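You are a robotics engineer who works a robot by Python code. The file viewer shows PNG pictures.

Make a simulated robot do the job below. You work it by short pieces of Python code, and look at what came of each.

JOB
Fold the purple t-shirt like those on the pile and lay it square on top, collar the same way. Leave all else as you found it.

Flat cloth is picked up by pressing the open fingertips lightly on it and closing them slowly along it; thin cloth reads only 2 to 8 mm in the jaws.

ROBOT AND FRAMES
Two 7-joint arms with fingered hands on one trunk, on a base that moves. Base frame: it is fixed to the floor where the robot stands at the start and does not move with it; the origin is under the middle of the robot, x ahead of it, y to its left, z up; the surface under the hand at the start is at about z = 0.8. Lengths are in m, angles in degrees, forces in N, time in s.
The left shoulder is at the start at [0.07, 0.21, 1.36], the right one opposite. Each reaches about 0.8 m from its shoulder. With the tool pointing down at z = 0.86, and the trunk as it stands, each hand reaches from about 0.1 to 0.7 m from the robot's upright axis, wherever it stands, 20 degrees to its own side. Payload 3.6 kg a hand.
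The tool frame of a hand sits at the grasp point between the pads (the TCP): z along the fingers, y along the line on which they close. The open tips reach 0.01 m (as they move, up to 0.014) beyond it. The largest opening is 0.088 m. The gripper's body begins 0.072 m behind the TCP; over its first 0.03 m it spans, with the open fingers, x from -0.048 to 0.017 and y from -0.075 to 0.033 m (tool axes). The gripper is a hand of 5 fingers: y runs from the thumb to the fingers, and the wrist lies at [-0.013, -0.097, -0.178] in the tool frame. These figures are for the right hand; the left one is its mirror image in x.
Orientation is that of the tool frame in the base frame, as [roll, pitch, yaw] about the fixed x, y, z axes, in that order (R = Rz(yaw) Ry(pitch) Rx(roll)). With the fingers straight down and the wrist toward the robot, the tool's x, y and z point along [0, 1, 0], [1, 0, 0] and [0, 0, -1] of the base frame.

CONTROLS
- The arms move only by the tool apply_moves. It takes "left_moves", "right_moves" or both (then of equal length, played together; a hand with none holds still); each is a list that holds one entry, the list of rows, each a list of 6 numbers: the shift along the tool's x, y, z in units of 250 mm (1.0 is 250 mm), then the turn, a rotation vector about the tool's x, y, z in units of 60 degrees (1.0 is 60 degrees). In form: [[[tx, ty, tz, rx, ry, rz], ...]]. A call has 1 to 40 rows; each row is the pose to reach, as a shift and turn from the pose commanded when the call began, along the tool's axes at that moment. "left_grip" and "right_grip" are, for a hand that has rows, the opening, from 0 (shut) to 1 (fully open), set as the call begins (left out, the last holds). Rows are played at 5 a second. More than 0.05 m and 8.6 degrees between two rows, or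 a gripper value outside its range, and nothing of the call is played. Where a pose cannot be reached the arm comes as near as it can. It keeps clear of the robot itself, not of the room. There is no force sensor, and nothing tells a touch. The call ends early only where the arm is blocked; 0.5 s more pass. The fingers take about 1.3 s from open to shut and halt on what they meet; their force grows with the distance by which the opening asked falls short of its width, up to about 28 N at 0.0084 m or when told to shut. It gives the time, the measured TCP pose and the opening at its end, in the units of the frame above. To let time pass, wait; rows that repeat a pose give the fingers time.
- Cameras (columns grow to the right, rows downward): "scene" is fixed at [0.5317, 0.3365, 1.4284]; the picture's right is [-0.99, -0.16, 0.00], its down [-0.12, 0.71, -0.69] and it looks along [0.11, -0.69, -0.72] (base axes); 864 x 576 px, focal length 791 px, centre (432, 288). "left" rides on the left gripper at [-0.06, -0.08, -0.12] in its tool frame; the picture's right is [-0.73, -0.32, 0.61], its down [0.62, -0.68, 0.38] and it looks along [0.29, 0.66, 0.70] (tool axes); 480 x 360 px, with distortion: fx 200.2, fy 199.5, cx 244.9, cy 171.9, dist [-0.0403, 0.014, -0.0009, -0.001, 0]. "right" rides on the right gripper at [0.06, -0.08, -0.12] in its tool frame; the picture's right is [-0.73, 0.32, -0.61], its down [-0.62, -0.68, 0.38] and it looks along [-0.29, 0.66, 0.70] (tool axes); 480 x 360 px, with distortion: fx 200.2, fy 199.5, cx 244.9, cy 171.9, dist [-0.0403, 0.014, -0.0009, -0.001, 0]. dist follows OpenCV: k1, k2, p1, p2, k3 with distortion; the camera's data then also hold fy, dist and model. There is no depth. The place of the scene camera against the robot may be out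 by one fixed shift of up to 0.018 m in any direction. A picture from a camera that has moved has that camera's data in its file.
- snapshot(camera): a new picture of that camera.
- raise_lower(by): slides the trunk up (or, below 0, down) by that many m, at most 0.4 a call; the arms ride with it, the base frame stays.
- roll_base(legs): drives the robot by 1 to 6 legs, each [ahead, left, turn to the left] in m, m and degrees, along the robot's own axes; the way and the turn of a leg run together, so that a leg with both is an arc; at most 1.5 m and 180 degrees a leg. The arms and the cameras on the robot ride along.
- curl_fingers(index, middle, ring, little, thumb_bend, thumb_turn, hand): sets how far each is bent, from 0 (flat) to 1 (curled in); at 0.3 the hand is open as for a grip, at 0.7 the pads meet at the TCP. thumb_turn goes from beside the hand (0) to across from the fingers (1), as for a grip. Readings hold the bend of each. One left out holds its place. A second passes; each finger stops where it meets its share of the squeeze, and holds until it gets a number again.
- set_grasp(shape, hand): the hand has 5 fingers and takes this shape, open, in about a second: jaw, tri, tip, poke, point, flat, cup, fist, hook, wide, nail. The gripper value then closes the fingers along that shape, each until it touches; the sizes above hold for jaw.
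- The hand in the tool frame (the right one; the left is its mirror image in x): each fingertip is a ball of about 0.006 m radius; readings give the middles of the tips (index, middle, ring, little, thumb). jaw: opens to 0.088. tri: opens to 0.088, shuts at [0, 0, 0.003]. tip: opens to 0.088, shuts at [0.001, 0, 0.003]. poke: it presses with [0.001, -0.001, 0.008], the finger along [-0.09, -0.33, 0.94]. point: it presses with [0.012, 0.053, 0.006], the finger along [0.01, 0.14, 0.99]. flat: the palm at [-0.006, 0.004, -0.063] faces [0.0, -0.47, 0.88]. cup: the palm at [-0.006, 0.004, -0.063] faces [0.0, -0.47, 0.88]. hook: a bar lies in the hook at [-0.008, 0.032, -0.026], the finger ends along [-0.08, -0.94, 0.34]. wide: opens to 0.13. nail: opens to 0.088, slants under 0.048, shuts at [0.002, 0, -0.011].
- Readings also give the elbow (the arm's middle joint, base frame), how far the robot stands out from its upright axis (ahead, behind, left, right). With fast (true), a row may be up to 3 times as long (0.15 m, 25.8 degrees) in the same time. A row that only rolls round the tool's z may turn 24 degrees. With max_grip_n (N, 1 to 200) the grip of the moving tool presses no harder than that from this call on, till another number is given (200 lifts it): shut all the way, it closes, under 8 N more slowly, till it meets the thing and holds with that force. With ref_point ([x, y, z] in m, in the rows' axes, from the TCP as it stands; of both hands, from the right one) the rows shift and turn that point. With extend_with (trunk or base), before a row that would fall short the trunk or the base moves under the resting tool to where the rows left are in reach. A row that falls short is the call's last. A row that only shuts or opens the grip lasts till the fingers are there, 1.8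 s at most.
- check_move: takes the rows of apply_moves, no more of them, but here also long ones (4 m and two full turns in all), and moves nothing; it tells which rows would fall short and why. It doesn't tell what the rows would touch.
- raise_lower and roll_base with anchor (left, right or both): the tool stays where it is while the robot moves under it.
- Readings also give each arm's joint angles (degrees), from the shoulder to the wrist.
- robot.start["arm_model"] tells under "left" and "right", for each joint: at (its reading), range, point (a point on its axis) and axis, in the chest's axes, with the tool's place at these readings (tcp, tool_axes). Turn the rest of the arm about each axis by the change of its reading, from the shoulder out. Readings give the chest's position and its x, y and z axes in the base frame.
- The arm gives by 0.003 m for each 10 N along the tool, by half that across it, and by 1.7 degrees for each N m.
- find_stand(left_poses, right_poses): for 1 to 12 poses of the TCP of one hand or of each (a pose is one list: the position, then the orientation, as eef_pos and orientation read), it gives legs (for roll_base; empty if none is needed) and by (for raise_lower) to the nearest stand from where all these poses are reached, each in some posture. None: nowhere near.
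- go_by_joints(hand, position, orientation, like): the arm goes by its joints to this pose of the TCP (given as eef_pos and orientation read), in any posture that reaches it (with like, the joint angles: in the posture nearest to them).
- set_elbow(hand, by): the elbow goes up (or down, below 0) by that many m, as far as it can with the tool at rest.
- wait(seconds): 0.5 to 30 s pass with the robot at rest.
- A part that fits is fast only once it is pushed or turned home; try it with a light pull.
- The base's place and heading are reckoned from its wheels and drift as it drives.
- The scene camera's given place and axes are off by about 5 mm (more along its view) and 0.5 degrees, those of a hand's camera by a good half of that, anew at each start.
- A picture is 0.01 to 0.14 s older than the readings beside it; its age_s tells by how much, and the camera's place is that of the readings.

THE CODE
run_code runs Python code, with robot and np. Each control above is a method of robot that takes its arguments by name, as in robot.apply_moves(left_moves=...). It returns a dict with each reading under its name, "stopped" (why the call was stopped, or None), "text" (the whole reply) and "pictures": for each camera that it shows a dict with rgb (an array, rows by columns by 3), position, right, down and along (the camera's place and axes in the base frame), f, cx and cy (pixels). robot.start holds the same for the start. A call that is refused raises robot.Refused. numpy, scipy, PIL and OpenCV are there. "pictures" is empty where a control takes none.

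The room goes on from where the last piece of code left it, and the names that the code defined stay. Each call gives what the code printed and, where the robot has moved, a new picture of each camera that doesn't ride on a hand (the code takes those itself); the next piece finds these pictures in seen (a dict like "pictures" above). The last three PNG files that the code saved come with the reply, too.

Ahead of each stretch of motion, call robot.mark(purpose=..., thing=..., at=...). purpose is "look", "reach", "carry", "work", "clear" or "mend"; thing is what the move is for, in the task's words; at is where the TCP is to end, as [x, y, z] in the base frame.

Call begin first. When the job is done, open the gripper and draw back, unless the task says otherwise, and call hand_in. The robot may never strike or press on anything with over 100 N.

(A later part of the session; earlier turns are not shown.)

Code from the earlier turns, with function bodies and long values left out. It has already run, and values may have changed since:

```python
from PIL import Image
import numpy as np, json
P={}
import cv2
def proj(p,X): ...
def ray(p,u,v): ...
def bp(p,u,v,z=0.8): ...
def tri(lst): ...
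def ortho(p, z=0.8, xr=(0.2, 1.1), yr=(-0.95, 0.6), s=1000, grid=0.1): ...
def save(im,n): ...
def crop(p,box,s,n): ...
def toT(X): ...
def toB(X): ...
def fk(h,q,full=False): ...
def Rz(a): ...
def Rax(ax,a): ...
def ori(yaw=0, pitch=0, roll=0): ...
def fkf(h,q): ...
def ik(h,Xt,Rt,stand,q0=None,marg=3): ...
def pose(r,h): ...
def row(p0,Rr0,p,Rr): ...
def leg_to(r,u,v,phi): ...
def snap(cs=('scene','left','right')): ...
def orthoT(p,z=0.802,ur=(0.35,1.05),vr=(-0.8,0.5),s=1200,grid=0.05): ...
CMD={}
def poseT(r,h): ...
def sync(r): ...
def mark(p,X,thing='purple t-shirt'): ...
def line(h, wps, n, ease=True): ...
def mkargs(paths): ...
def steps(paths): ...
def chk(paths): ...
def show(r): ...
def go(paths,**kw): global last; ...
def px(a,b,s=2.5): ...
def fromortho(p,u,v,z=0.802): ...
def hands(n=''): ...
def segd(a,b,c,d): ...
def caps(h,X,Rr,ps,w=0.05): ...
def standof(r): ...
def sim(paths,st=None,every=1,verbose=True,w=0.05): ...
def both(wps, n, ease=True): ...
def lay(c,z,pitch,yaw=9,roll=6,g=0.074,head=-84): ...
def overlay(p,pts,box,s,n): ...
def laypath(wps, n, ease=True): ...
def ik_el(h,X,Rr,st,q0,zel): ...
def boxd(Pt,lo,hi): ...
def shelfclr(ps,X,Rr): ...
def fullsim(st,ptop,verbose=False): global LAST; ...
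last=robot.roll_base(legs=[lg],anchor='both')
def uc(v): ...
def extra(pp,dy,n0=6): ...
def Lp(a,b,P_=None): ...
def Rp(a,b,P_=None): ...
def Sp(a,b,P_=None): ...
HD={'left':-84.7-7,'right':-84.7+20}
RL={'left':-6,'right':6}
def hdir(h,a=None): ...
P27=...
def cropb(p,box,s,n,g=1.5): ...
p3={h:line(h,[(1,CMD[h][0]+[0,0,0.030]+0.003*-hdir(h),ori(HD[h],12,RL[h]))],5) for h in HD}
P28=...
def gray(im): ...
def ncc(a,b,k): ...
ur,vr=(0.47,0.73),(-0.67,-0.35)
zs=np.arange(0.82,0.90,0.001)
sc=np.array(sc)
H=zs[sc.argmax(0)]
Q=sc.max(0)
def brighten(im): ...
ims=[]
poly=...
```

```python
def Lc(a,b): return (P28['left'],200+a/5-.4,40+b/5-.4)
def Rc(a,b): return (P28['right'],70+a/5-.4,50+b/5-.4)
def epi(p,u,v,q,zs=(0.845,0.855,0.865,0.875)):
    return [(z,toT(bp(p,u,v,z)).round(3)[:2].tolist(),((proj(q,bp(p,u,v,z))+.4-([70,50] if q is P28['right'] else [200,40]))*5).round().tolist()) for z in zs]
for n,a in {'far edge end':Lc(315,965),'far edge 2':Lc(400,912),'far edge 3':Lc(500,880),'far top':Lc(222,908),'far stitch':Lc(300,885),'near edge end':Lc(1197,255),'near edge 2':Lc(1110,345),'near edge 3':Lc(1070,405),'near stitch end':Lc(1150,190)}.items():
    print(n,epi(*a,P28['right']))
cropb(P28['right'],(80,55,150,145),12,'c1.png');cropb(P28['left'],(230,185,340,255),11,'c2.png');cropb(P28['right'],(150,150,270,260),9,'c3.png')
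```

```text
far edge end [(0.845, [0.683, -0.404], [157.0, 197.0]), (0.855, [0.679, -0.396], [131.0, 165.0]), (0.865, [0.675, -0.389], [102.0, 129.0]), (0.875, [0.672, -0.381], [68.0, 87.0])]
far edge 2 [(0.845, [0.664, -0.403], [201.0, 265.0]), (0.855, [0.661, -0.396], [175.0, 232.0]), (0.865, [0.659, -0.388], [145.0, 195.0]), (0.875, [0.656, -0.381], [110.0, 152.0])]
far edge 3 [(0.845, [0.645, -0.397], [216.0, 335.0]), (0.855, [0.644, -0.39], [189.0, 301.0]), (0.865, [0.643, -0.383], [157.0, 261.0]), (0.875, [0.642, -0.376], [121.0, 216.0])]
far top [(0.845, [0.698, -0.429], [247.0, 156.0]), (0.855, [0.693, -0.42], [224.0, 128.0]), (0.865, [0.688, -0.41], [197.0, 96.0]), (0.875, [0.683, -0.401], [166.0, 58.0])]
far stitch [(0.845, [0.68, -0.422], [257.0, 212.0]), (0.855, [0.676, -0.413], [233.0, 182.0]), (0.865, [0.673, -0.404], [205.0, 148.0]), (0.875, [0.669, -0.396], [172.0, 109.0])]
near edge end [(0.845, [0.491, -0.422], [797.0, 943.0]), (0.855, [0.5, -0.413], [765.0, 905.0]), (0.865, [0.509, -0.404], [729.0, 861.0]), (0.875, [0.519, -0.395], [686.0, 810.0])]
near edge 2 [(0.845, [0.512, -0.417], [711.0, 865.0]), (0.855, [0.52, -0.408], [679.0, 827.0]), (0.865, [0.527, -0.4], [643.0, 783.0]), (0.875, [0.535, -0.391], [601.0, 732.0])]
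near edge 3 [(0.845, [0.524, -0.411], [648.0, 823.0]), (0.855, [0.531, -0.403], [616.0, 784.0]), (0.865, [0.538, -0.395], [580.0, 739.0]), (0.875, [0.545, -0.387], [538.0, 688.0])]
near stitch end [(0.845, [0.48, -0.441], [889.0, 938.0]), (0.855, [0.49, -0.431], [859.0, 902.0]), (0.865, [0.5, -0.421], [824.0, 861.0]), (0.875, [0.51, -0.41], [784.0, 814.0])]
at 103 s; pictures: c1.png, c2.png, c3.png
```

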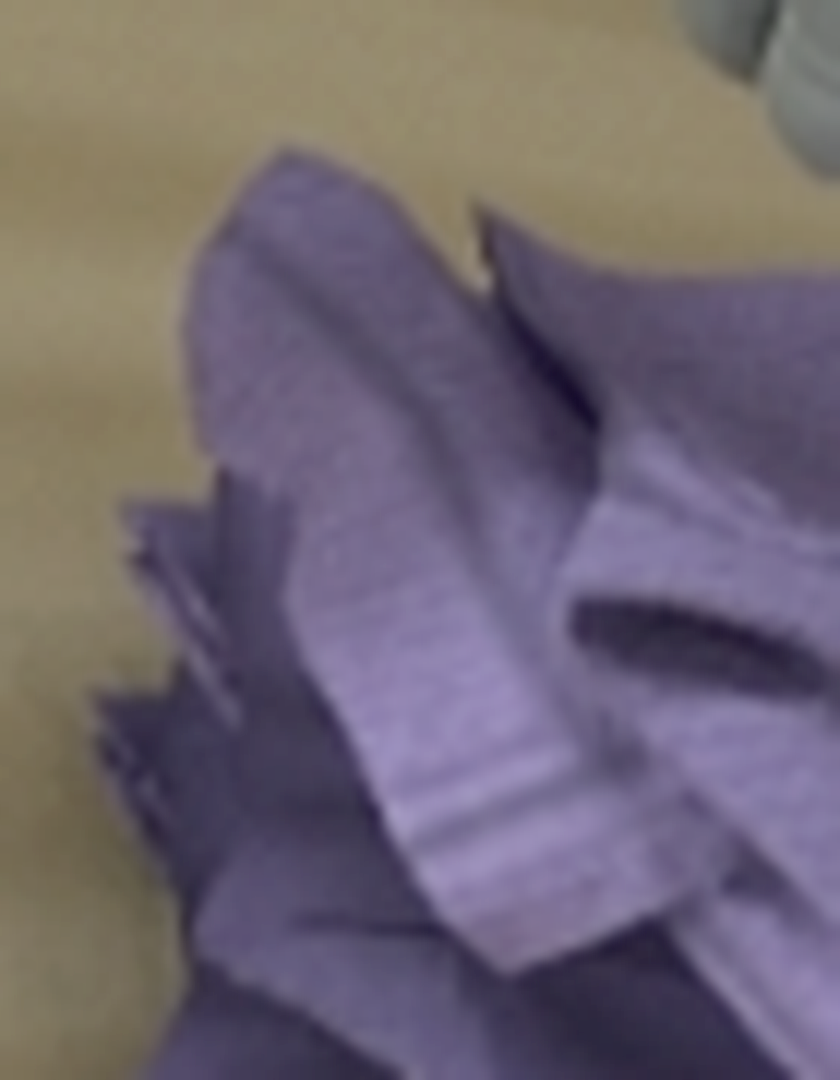

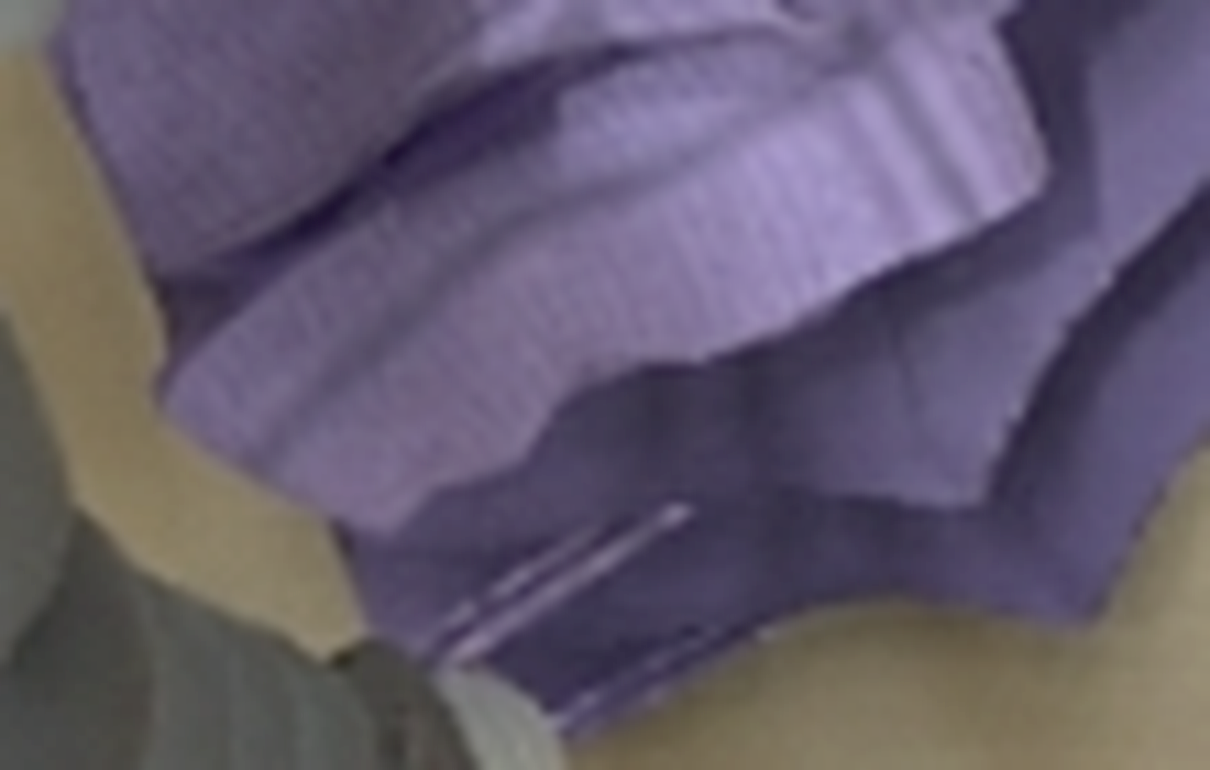

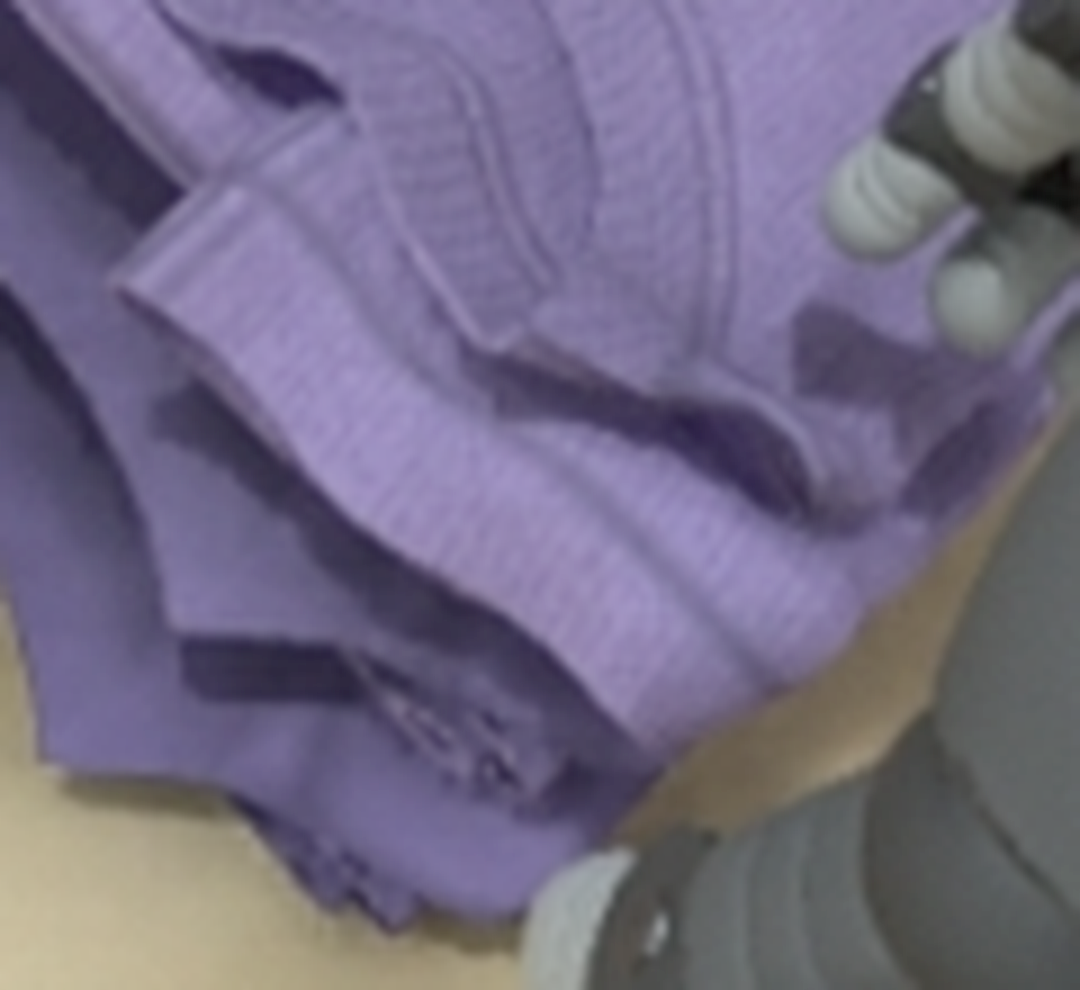

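```python
TH_={h:np.array(last[h+'_fingertips'][4]) for h in HD};print(TH_)
OFF={h:poseT(last,h)[0]-CMD[h][0] for h in HD};print(OFF)
def thumbpose(h,Xt,Rr): return np.array(Xt)-Rr@TH_[h]-OFF[h]
oL=ori(-91,25,-6);oR=ori(-60,25,6)
def tline(h,wps,n,ease=False): return line(h,[(t,thumbpose(h,X,Rr),Rr) for t,X,Rr in wps],n,ease)
pm={'left':tline('left',[(0.4,[0.673,-0.388,0.871],oL),(0.6,[0.673,-0.401,0.869],oL),(0.8,[0.673,-0.410,0.861],oL),(1,[0.673,-0.413,0.8495],oL)],12),
    'right':tline('right',[(0.4,[0.503,-0.403,0.877],oR),(0.6,[0.507,-0.414,0.872],oR),(0.8,[0.508,-0.420,0.862],oR),(1,[0.508,-0.422,0.8495],oR)],12)}
sv=dict(CMD)
for h in pm: CMD[h]=pm[h][-1]
pd={'left':tline('left',[(1,[0.675,-0.384,0.8495],oL)],6),'right':tline('right',[(1,[0.502,-0.402,0.8495],oR)],6)}
CMD.update(sv)
full={h:pm[h]+pd[h] for h in pm};sim(full,w=0.06,every=2)
if chk(full):
    mark('mend',pm['left'][-1][0],'hem of the purple t-shirt')
    go(pm);P29=hands()
    crop(P29['scene'],(480,0,780,200),5,'c3.png')
```

```text
{'left': array([ 0.0009, -0.0372,  0.0031]), 'right': array([-0.0005, -0.0384,  0.0023])}
{'left': array([-0.00369712,  0.001433  ,  0.0006    ]), 'right': array([-0.00243999,  0.00138922,  0.0016    ])}
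clearance 76 78 80 76 75 75 76 79 82
left max step 0.0057 2.7
right max step 0.0066 2.9
every row is in reach
t 106.2 stopped None chest z 1.3399
left [ 0.6725 -0.4466  0.8713] err [-3.   0.2  3.8] [ 0.2 -0.   0.1] w 0.0592 q [27.0, 42.6, -49.1, 63.1, -45.9, 26.4, 93.4] elbow [ 0.58 -0.06  1.13]
   tips i,m,r,t [[0.6666, -0.4809, 0.885], [0.6815, -0.4823, 0.8835], [0.6947, -0.4814, 0.8846], [0.6711, -0.4134, 0.8543]] bend [0.42, 0.42, 0.42, 0.43, 0.44, 0.98]
right [ 0.524  -0.4522  0.8691] err [-3.6  0.4  2.9] [-0.1  0.1  0.3] w 0.0613 q [31.4, -5.3, -84.7, 65.2, -33.2, -70.7, 102.1] elbow [ 0.15 -0.41  1.08]
   tips i,m,r,t [[0.5465, -0.4803, 0.8813], [0.5345, -0.4872, 0.881], [0.5224, -0.4936, 0.8826], [0.5079, -0.4242, 0.8505]] bend [0.42, 0.42, 0.42, 0.42, 0.43, 0.99]
at 106 s; pictures: scene, hands.png, c3.png
```

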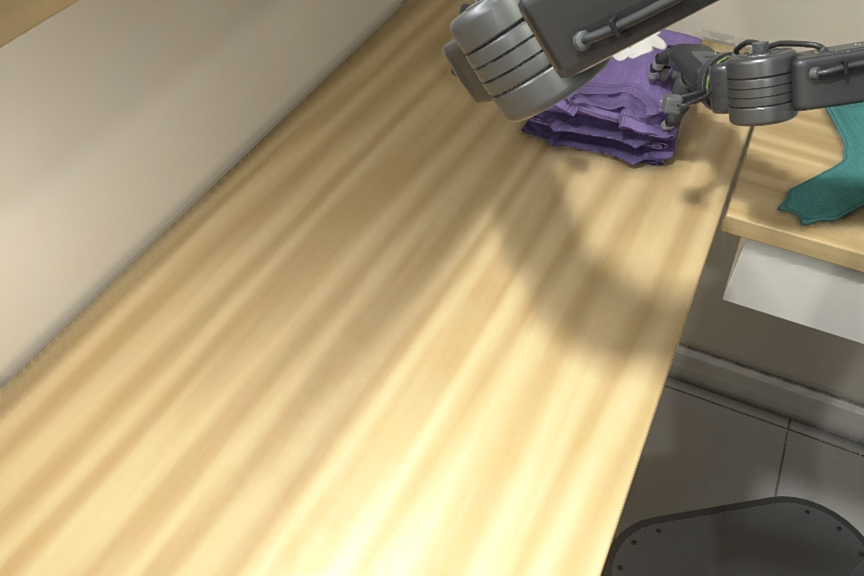

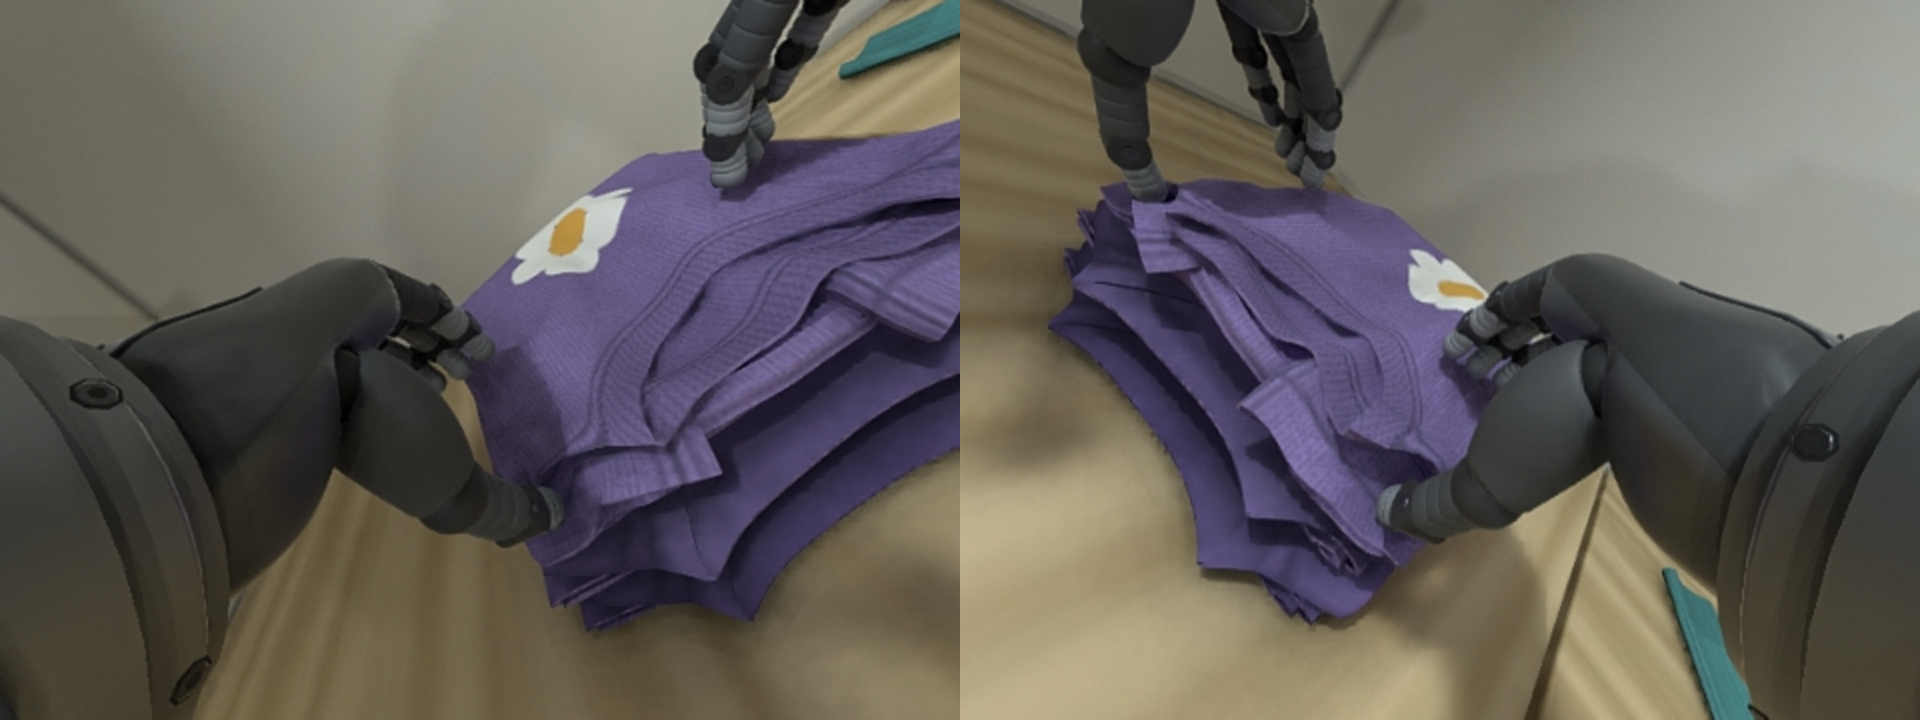

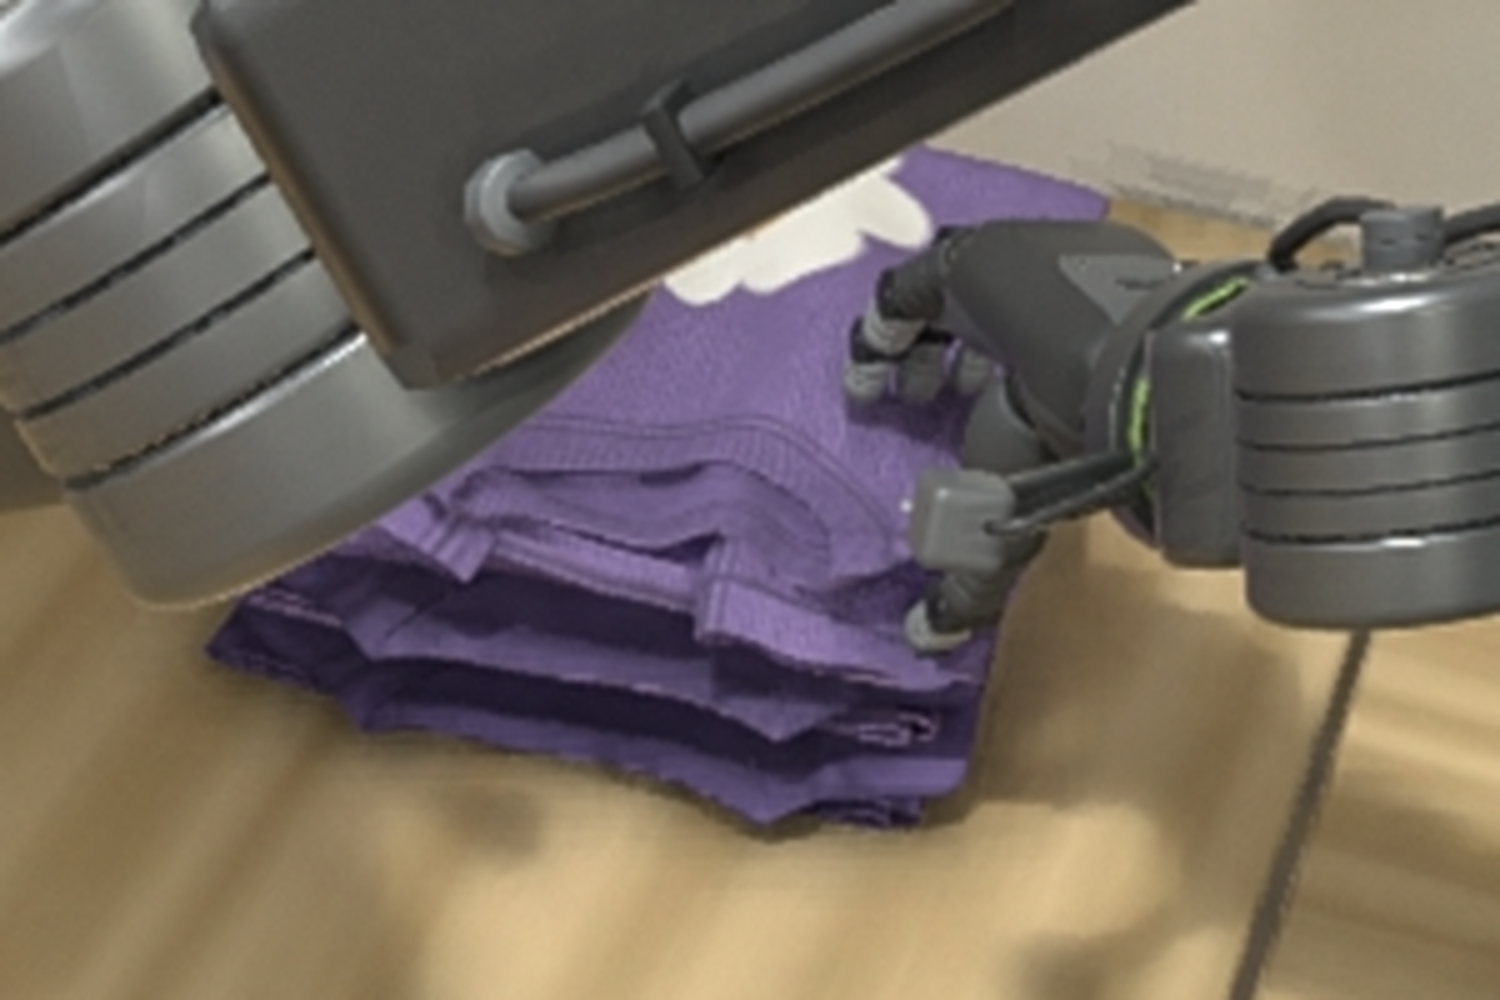

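```python
pd={'left':tline('left',[(1,[0.678,-0.389,0.8505],oL)],7),'right':tline('right',[(1,[0.501,-0.404,0.849],oR)],7)}
if chk(pd):
    mark('mend',pd['left'][-1][0],'hem of the purple t-shirt')
    go(pd);P30=hands()
    crop(P30['scene'],(480,0,780,200),5,'c3.png')
```

```text
left max step 0.0035 0.0
right max step 0.0028 0.0
every row is in reach
t 108.3 stopped None chest z 1.3403
left [ 0.6786 -0.4242  0.8701] err [-2.  -1.4  1.6] [ 0. -0.  0.] w 0.0603 q [23.3, 45.3, -46.3, 65.5, -43.8, 27.4, 90.9] elbow [ 0.58 -0.04  1.14]
   tips i,m,r,t [[0.6726, -0.4585, 0.8839], [0.6876, -0.4599, 0.8824], [0.7007, -0.459, 0.8835], [0.6794, -0.3909, 0.8519]] bend [0.42, 0.42, 0.42, 0.43, 0.43, 0.99]
right [ 0.517  -0.4337  0.8658] err [-3.5  0.9  0.1] [-0.1  0.2  0.2] w 0.0631 q [29.5, -5.6, -85.6, 66.5, -35.0, -72.7, 102.5] elbow [ 0.15 -0.4   1.08]
   tips i,m,r,t [[0.5395, -0.4618, 0.878], [0.5275, -0.4687, 0.8778], [0.5154, -0.4751, 0.8794], [0.5003, -0.4048, 0.8469]] bend [0.42, 0.42, 0.42, 0.42, 0.41, 0.99]
at 108 s; pictures: scene, hands.png, c3.png
```

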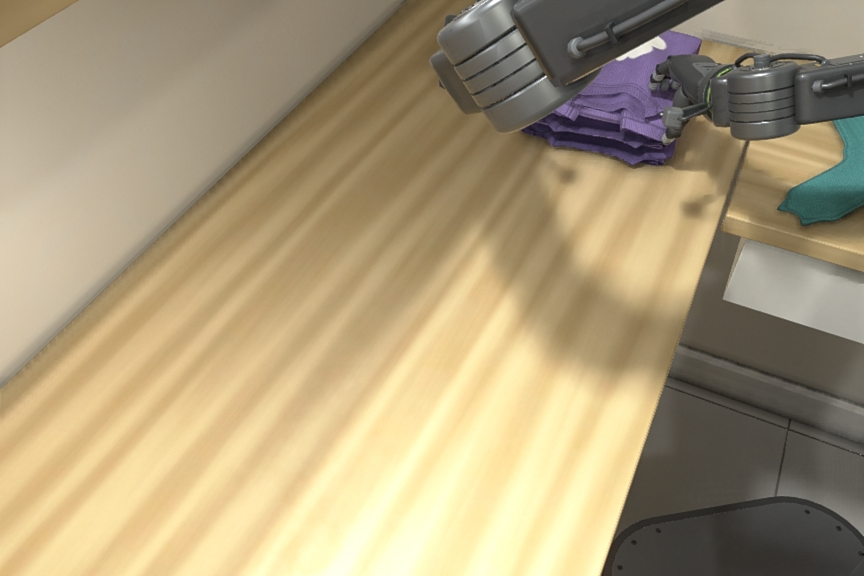

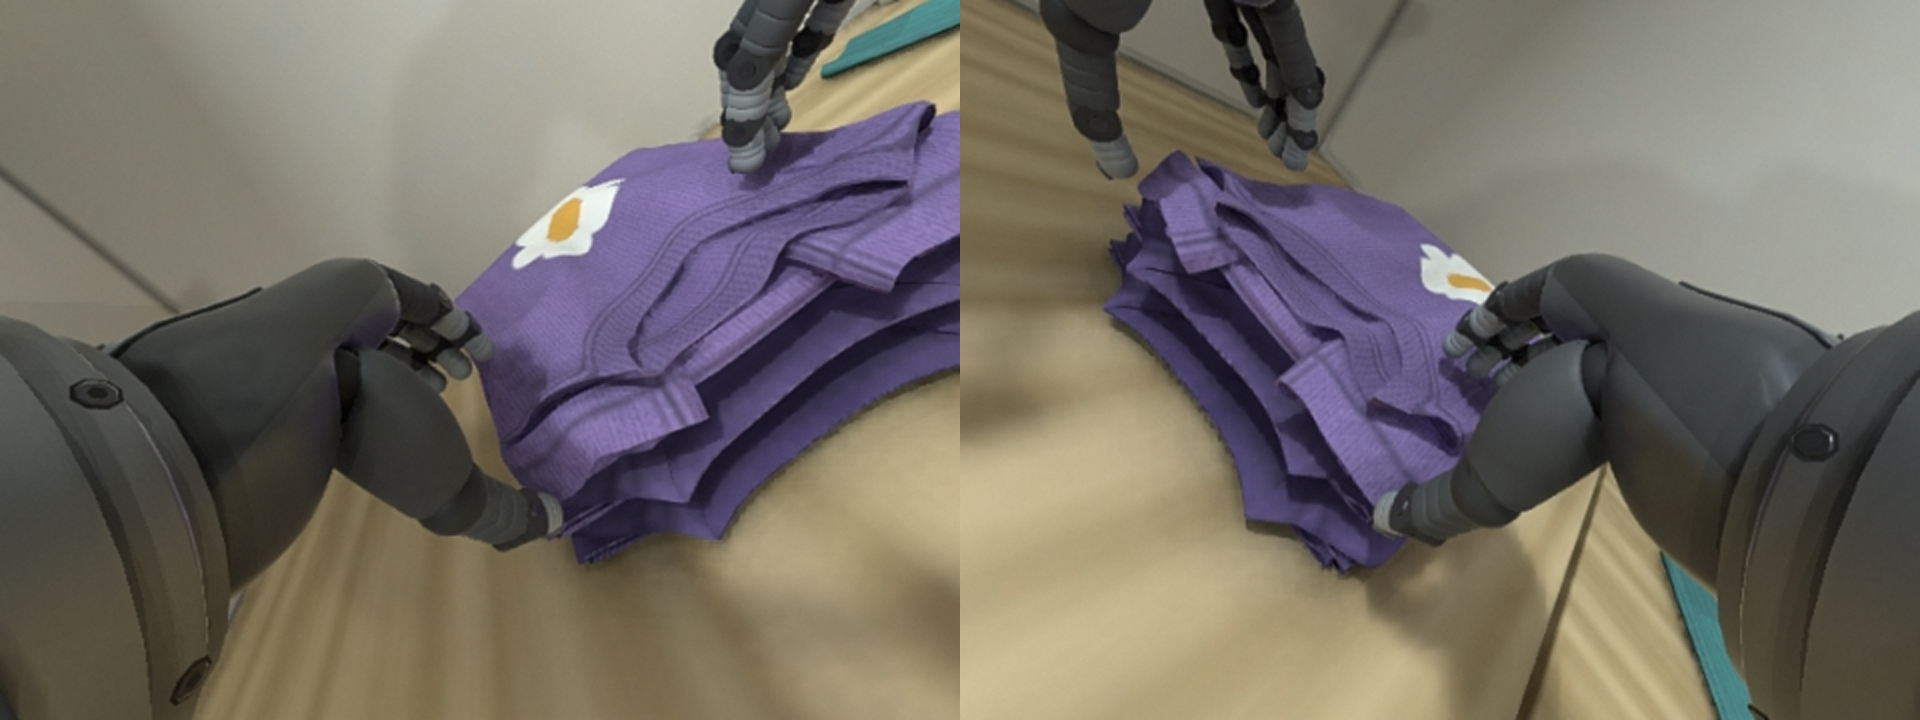

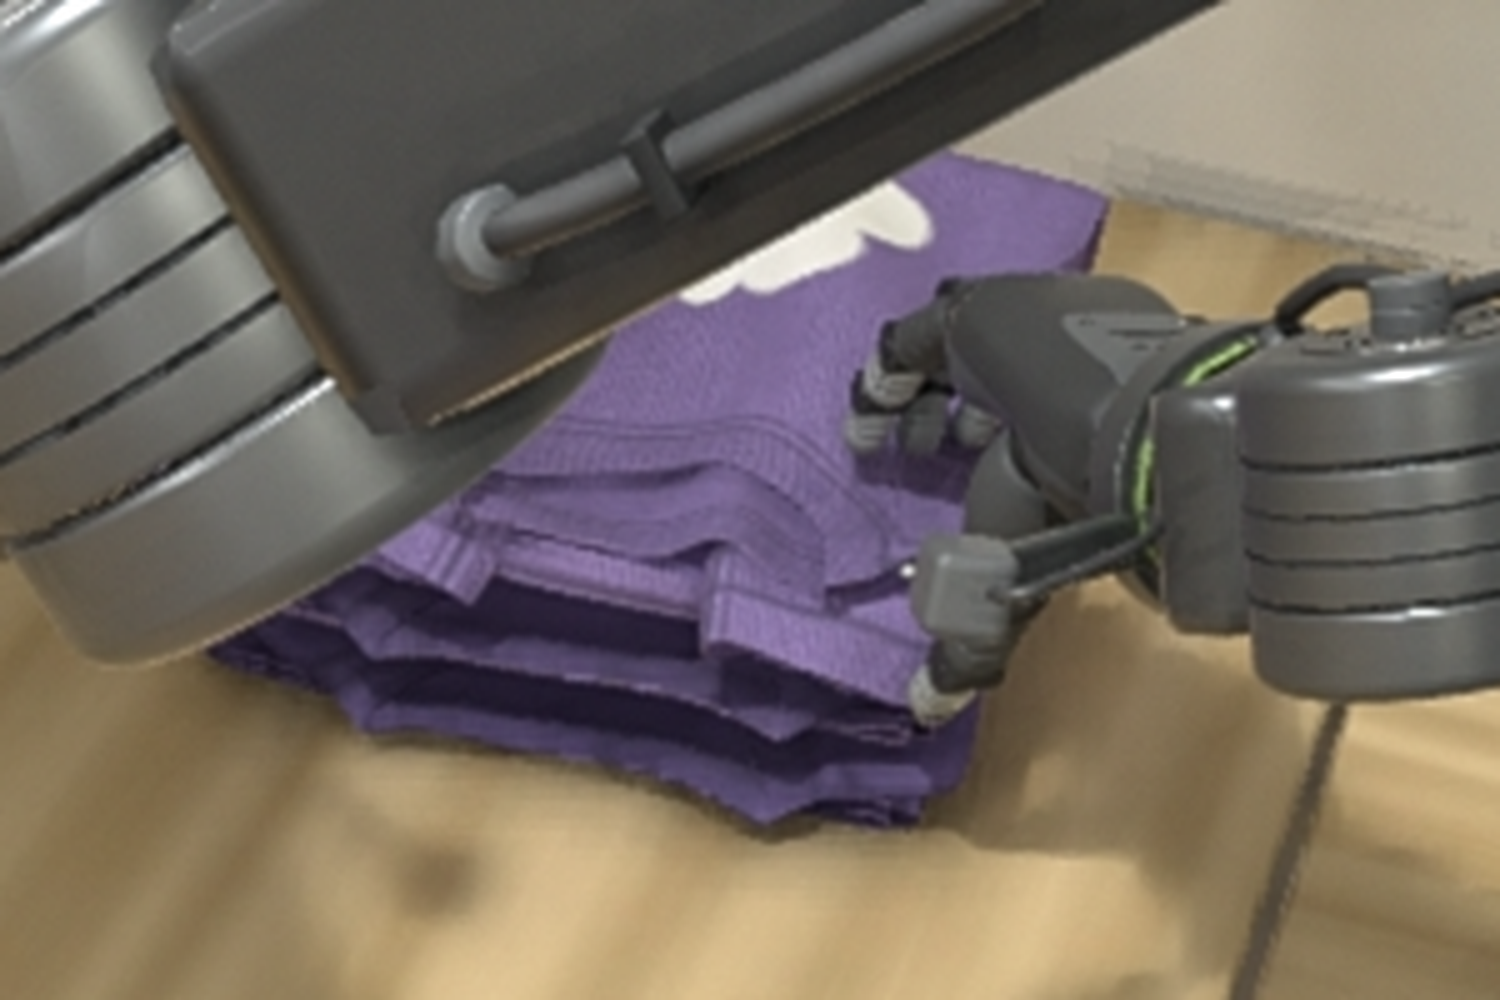

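```python
pw={'left':line('left',[(0.25,CMD['left'][0]+[-0.003,0.018,0.04],ori(-89,28,-6)),(1,[0.59,-0.32,1.07],ori(-78,36,-6))],14),
    'right':line('right',[(0.25,CMD['right'][0]+[-0.014,0.010,0.036],ori(-55,29,6)),(1,[0.40,-0.46,1.02],ori(-42,36,6))],14)}
sim(pw,w=0.088,every=2)
q=np.array(last['left_joint angles']);cl=[]
for XR in pw['left']:
    q,e,ps=ik('left',*XR,standof(last),q,marg=1);cl.append(round(shelfclr(ps,*XR),3))
print(cl)
if chk(pw):
    mark('clear',pw['left'][-1][0])
    go(pw,left_grip=1,right_grip=1,max_grip_n=200);P31=hands()
    crop(P31['scene'],(480,0,780,200),5,'c3.png')
```

```text
clearance 90 101 115 128 142 158 176
[np.float64(0.118), np.float64(0.114), np.float64(0.11), np.float64(0.104), np.float64(0.098), np.float64(0.092), np.float64(0.086), np.float64(0.082), np.float64(0.08), np.float64(0.08), np.float64(0.083), np.float64(0.087), np.float64(0.091), np.float64(0.096)]
left max step 0.024 1.6
right max step 0.0191 1.9
every row is in reach
t 111.7 stopped None chest z 1.3395
left [ 0.5889 -0.3217  1.0721] err [-1.1 -1.7  2.1] [ 0.1 -0.2  0. ] w 0.0825 q [-46.6, 71.3, 12.1, 131.6, -30.4, -8.1, 93.0] elbow [0.57 0.14 1.25]
   tips i,m,r,t [[0.5923, -0.3621, 1.0994], [0.6075, -0.3613, 1.0979], [0.6197, -0.3581, 1.0995], [0.5808, -0.282, 1.0415]] bend [0.3, 0.3, 0.3, 0.32, 0.34, 0.98]
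right [ 0.3997 -0.4611  1.0201] err [-0.3 -1.1  0.1] [0.1 0.2 0.2] w 0.0864 q [17.9, 27.9, -71.0, 124.2, -38.6, -65.6, 73.0] elbow [-0.03 -0.46  1.07]
   tips i,m,r,t [[0.4332, -0.4835, 1.0453], [0.4264, -0.4971, 1.0464], [0.4158, -0.5066, 1.0473], [0.3693, -0.4349, 0.9903]] bend [0.32, 0.3, 0.3, 0.34, 0.3, 0.97]
at 112 s; pictures: scene, hands.png, c3.png
```

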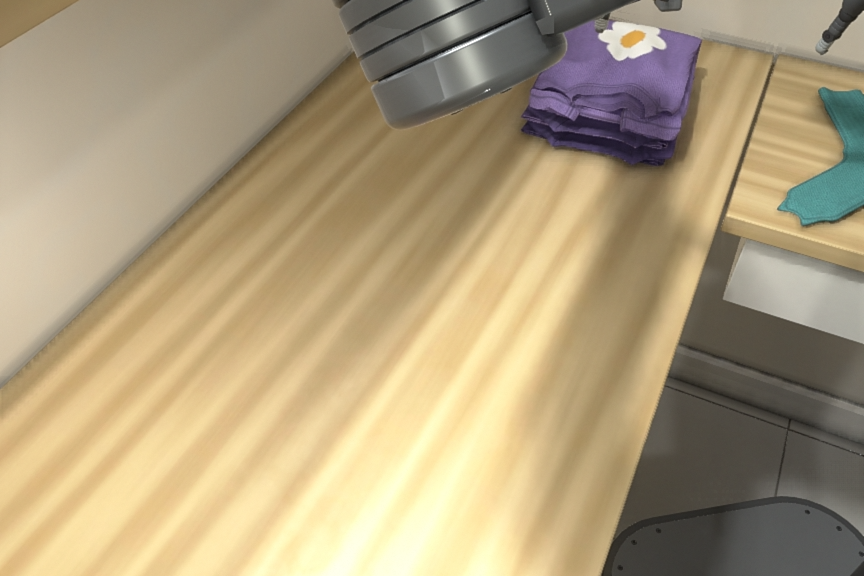

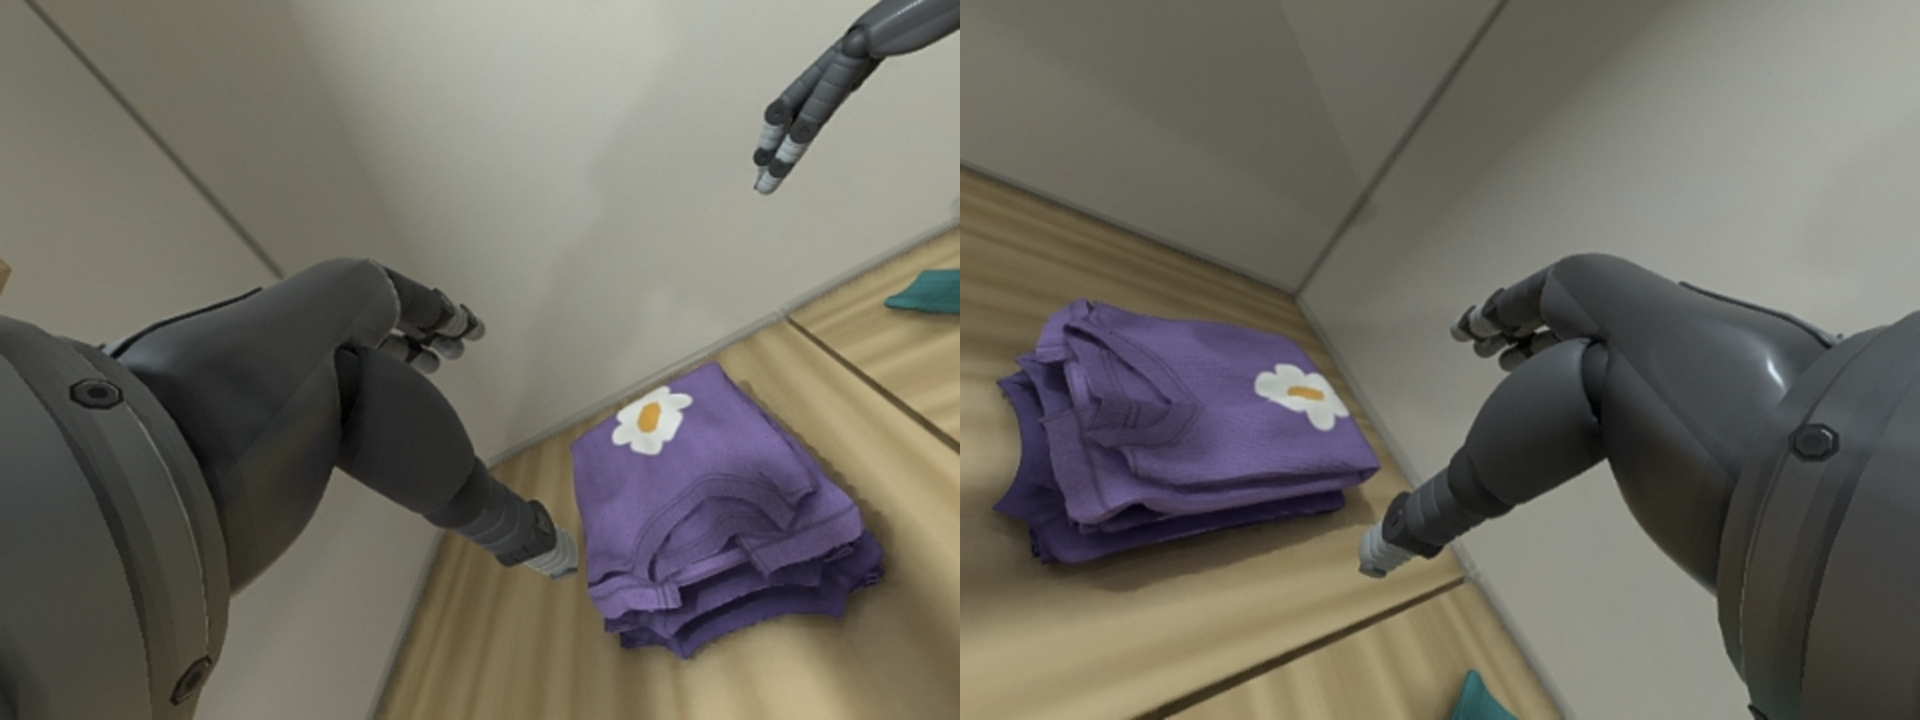

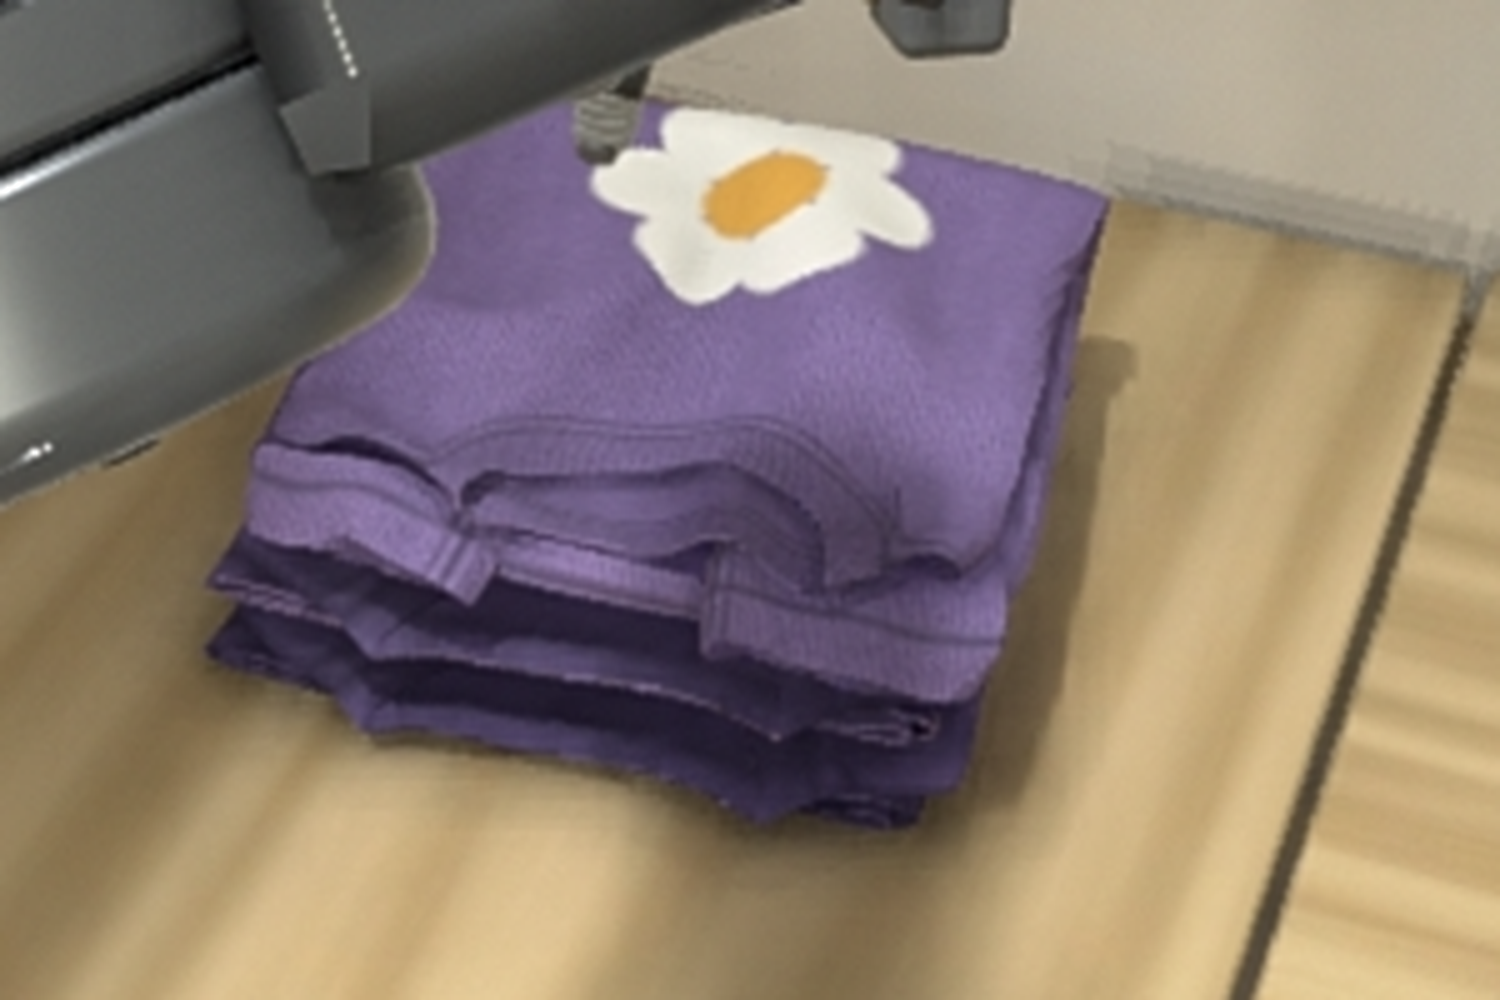

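```python
C={}
for n,l in {'fold near':[Lp(718,362,P31),Rp(1380,468,P31),Sp(1106,203,P31)],'fold far':[Lp(572,443,P31),Rp(1290,337,P31)],'hem near':[Lp(862,533,P31),Rp(1072,520,P31)],'hem far':[Lp(606,617,P31),Sp(250,535,P31)],'flower':[Lp(650,417,P31),Rp(1305,393,P31),Sp(765,195,P31)]}.items():
    X,e=tri(l);C[n]=toT(X);print(n,C[n].round(3),e)
a=(C['fold near']+C['fold far'])/2;b=(C['hem near']+C['hem far'])/2
print('centre',((a+b)/2).round(3),'axis',np.degrees(np.arctan2(*(a-b)[[1,0]])).round(1),'length',np.linalg.norm((a-b)[:2]).round(3),'widths',np.linalg.norm((C['fold near']-C['fold far'])[:2]).round(3),np.linalg.norm((C['hem near']-C['hem far'])[:2]).round(3))
ims=[]
for c in ('left','right'):
    im=brighten(orthoT(P31[c],0.865,(0.45,0.75),(-0.68,-0.34),2400,0))
    cv2.polylines(im,[np.int32(np.c_[(-0.34-poly[:,1])*2400,(0.75-poly[:,0])*2400])],True,(255,255,0),1);ims.append(im)
save(np.hstack(ims),'o3.png')
save(np.hstack([cv2.resize(p['rgb'][0:260,500:864],None,fx=2,fy=2,interpolation=cv2.INTER_CUBIC) for p in (P['scene'],P31['scene'])]),'c1.png')
```

```text
fold near [ 0.512 -0.631  0.866] [np.float64(0.0012), np.float64(0.001), np.float64(0.0022)]
fold far [ 0.698 -0.596  0.877] [np.float64(0.0009), np.float64(0.0009)]
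hem near [ 0.498 -0.409  0.846] [np.float64(0.0012), np.float64(0.0012)]
hem far [ 0.685 -0.406  0.839] [np.float64(0.0001), np.float64(0.0001)]
flower [ 0.598 -0.575  0.876] [np.float64(0.0019), np.float64(0.0002), np.float64(0.002)]
centre [ 0.598 -0.51   0.857] axis -86.2 length 0.206 widths 0.189 0.187
at 112 s; pictures: o3.png, c1.png
```

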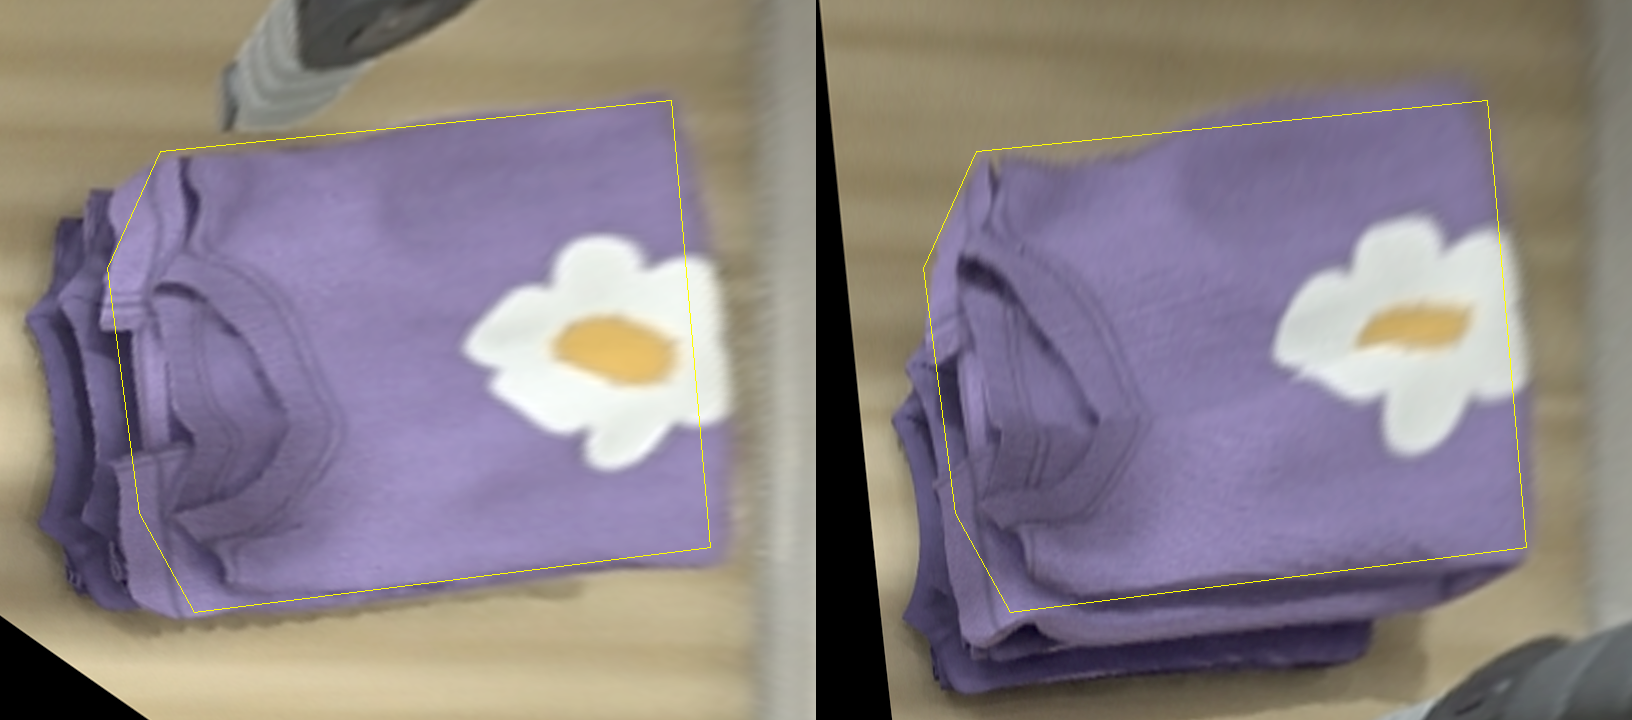

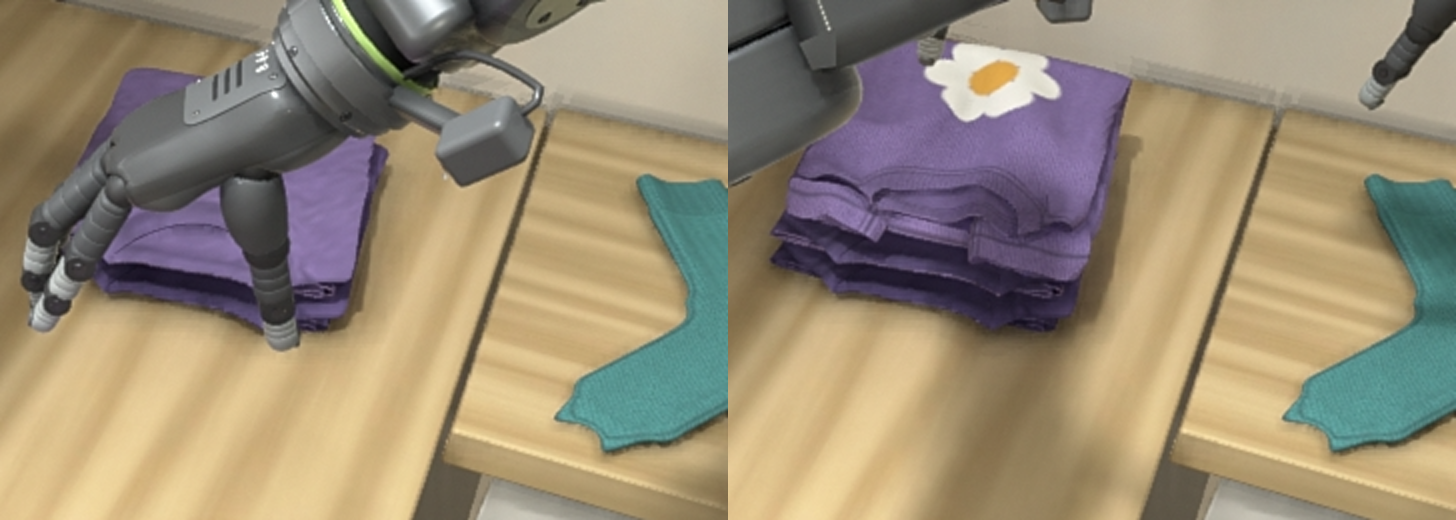

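Request:
hand_in()

```text
Handed in.
```

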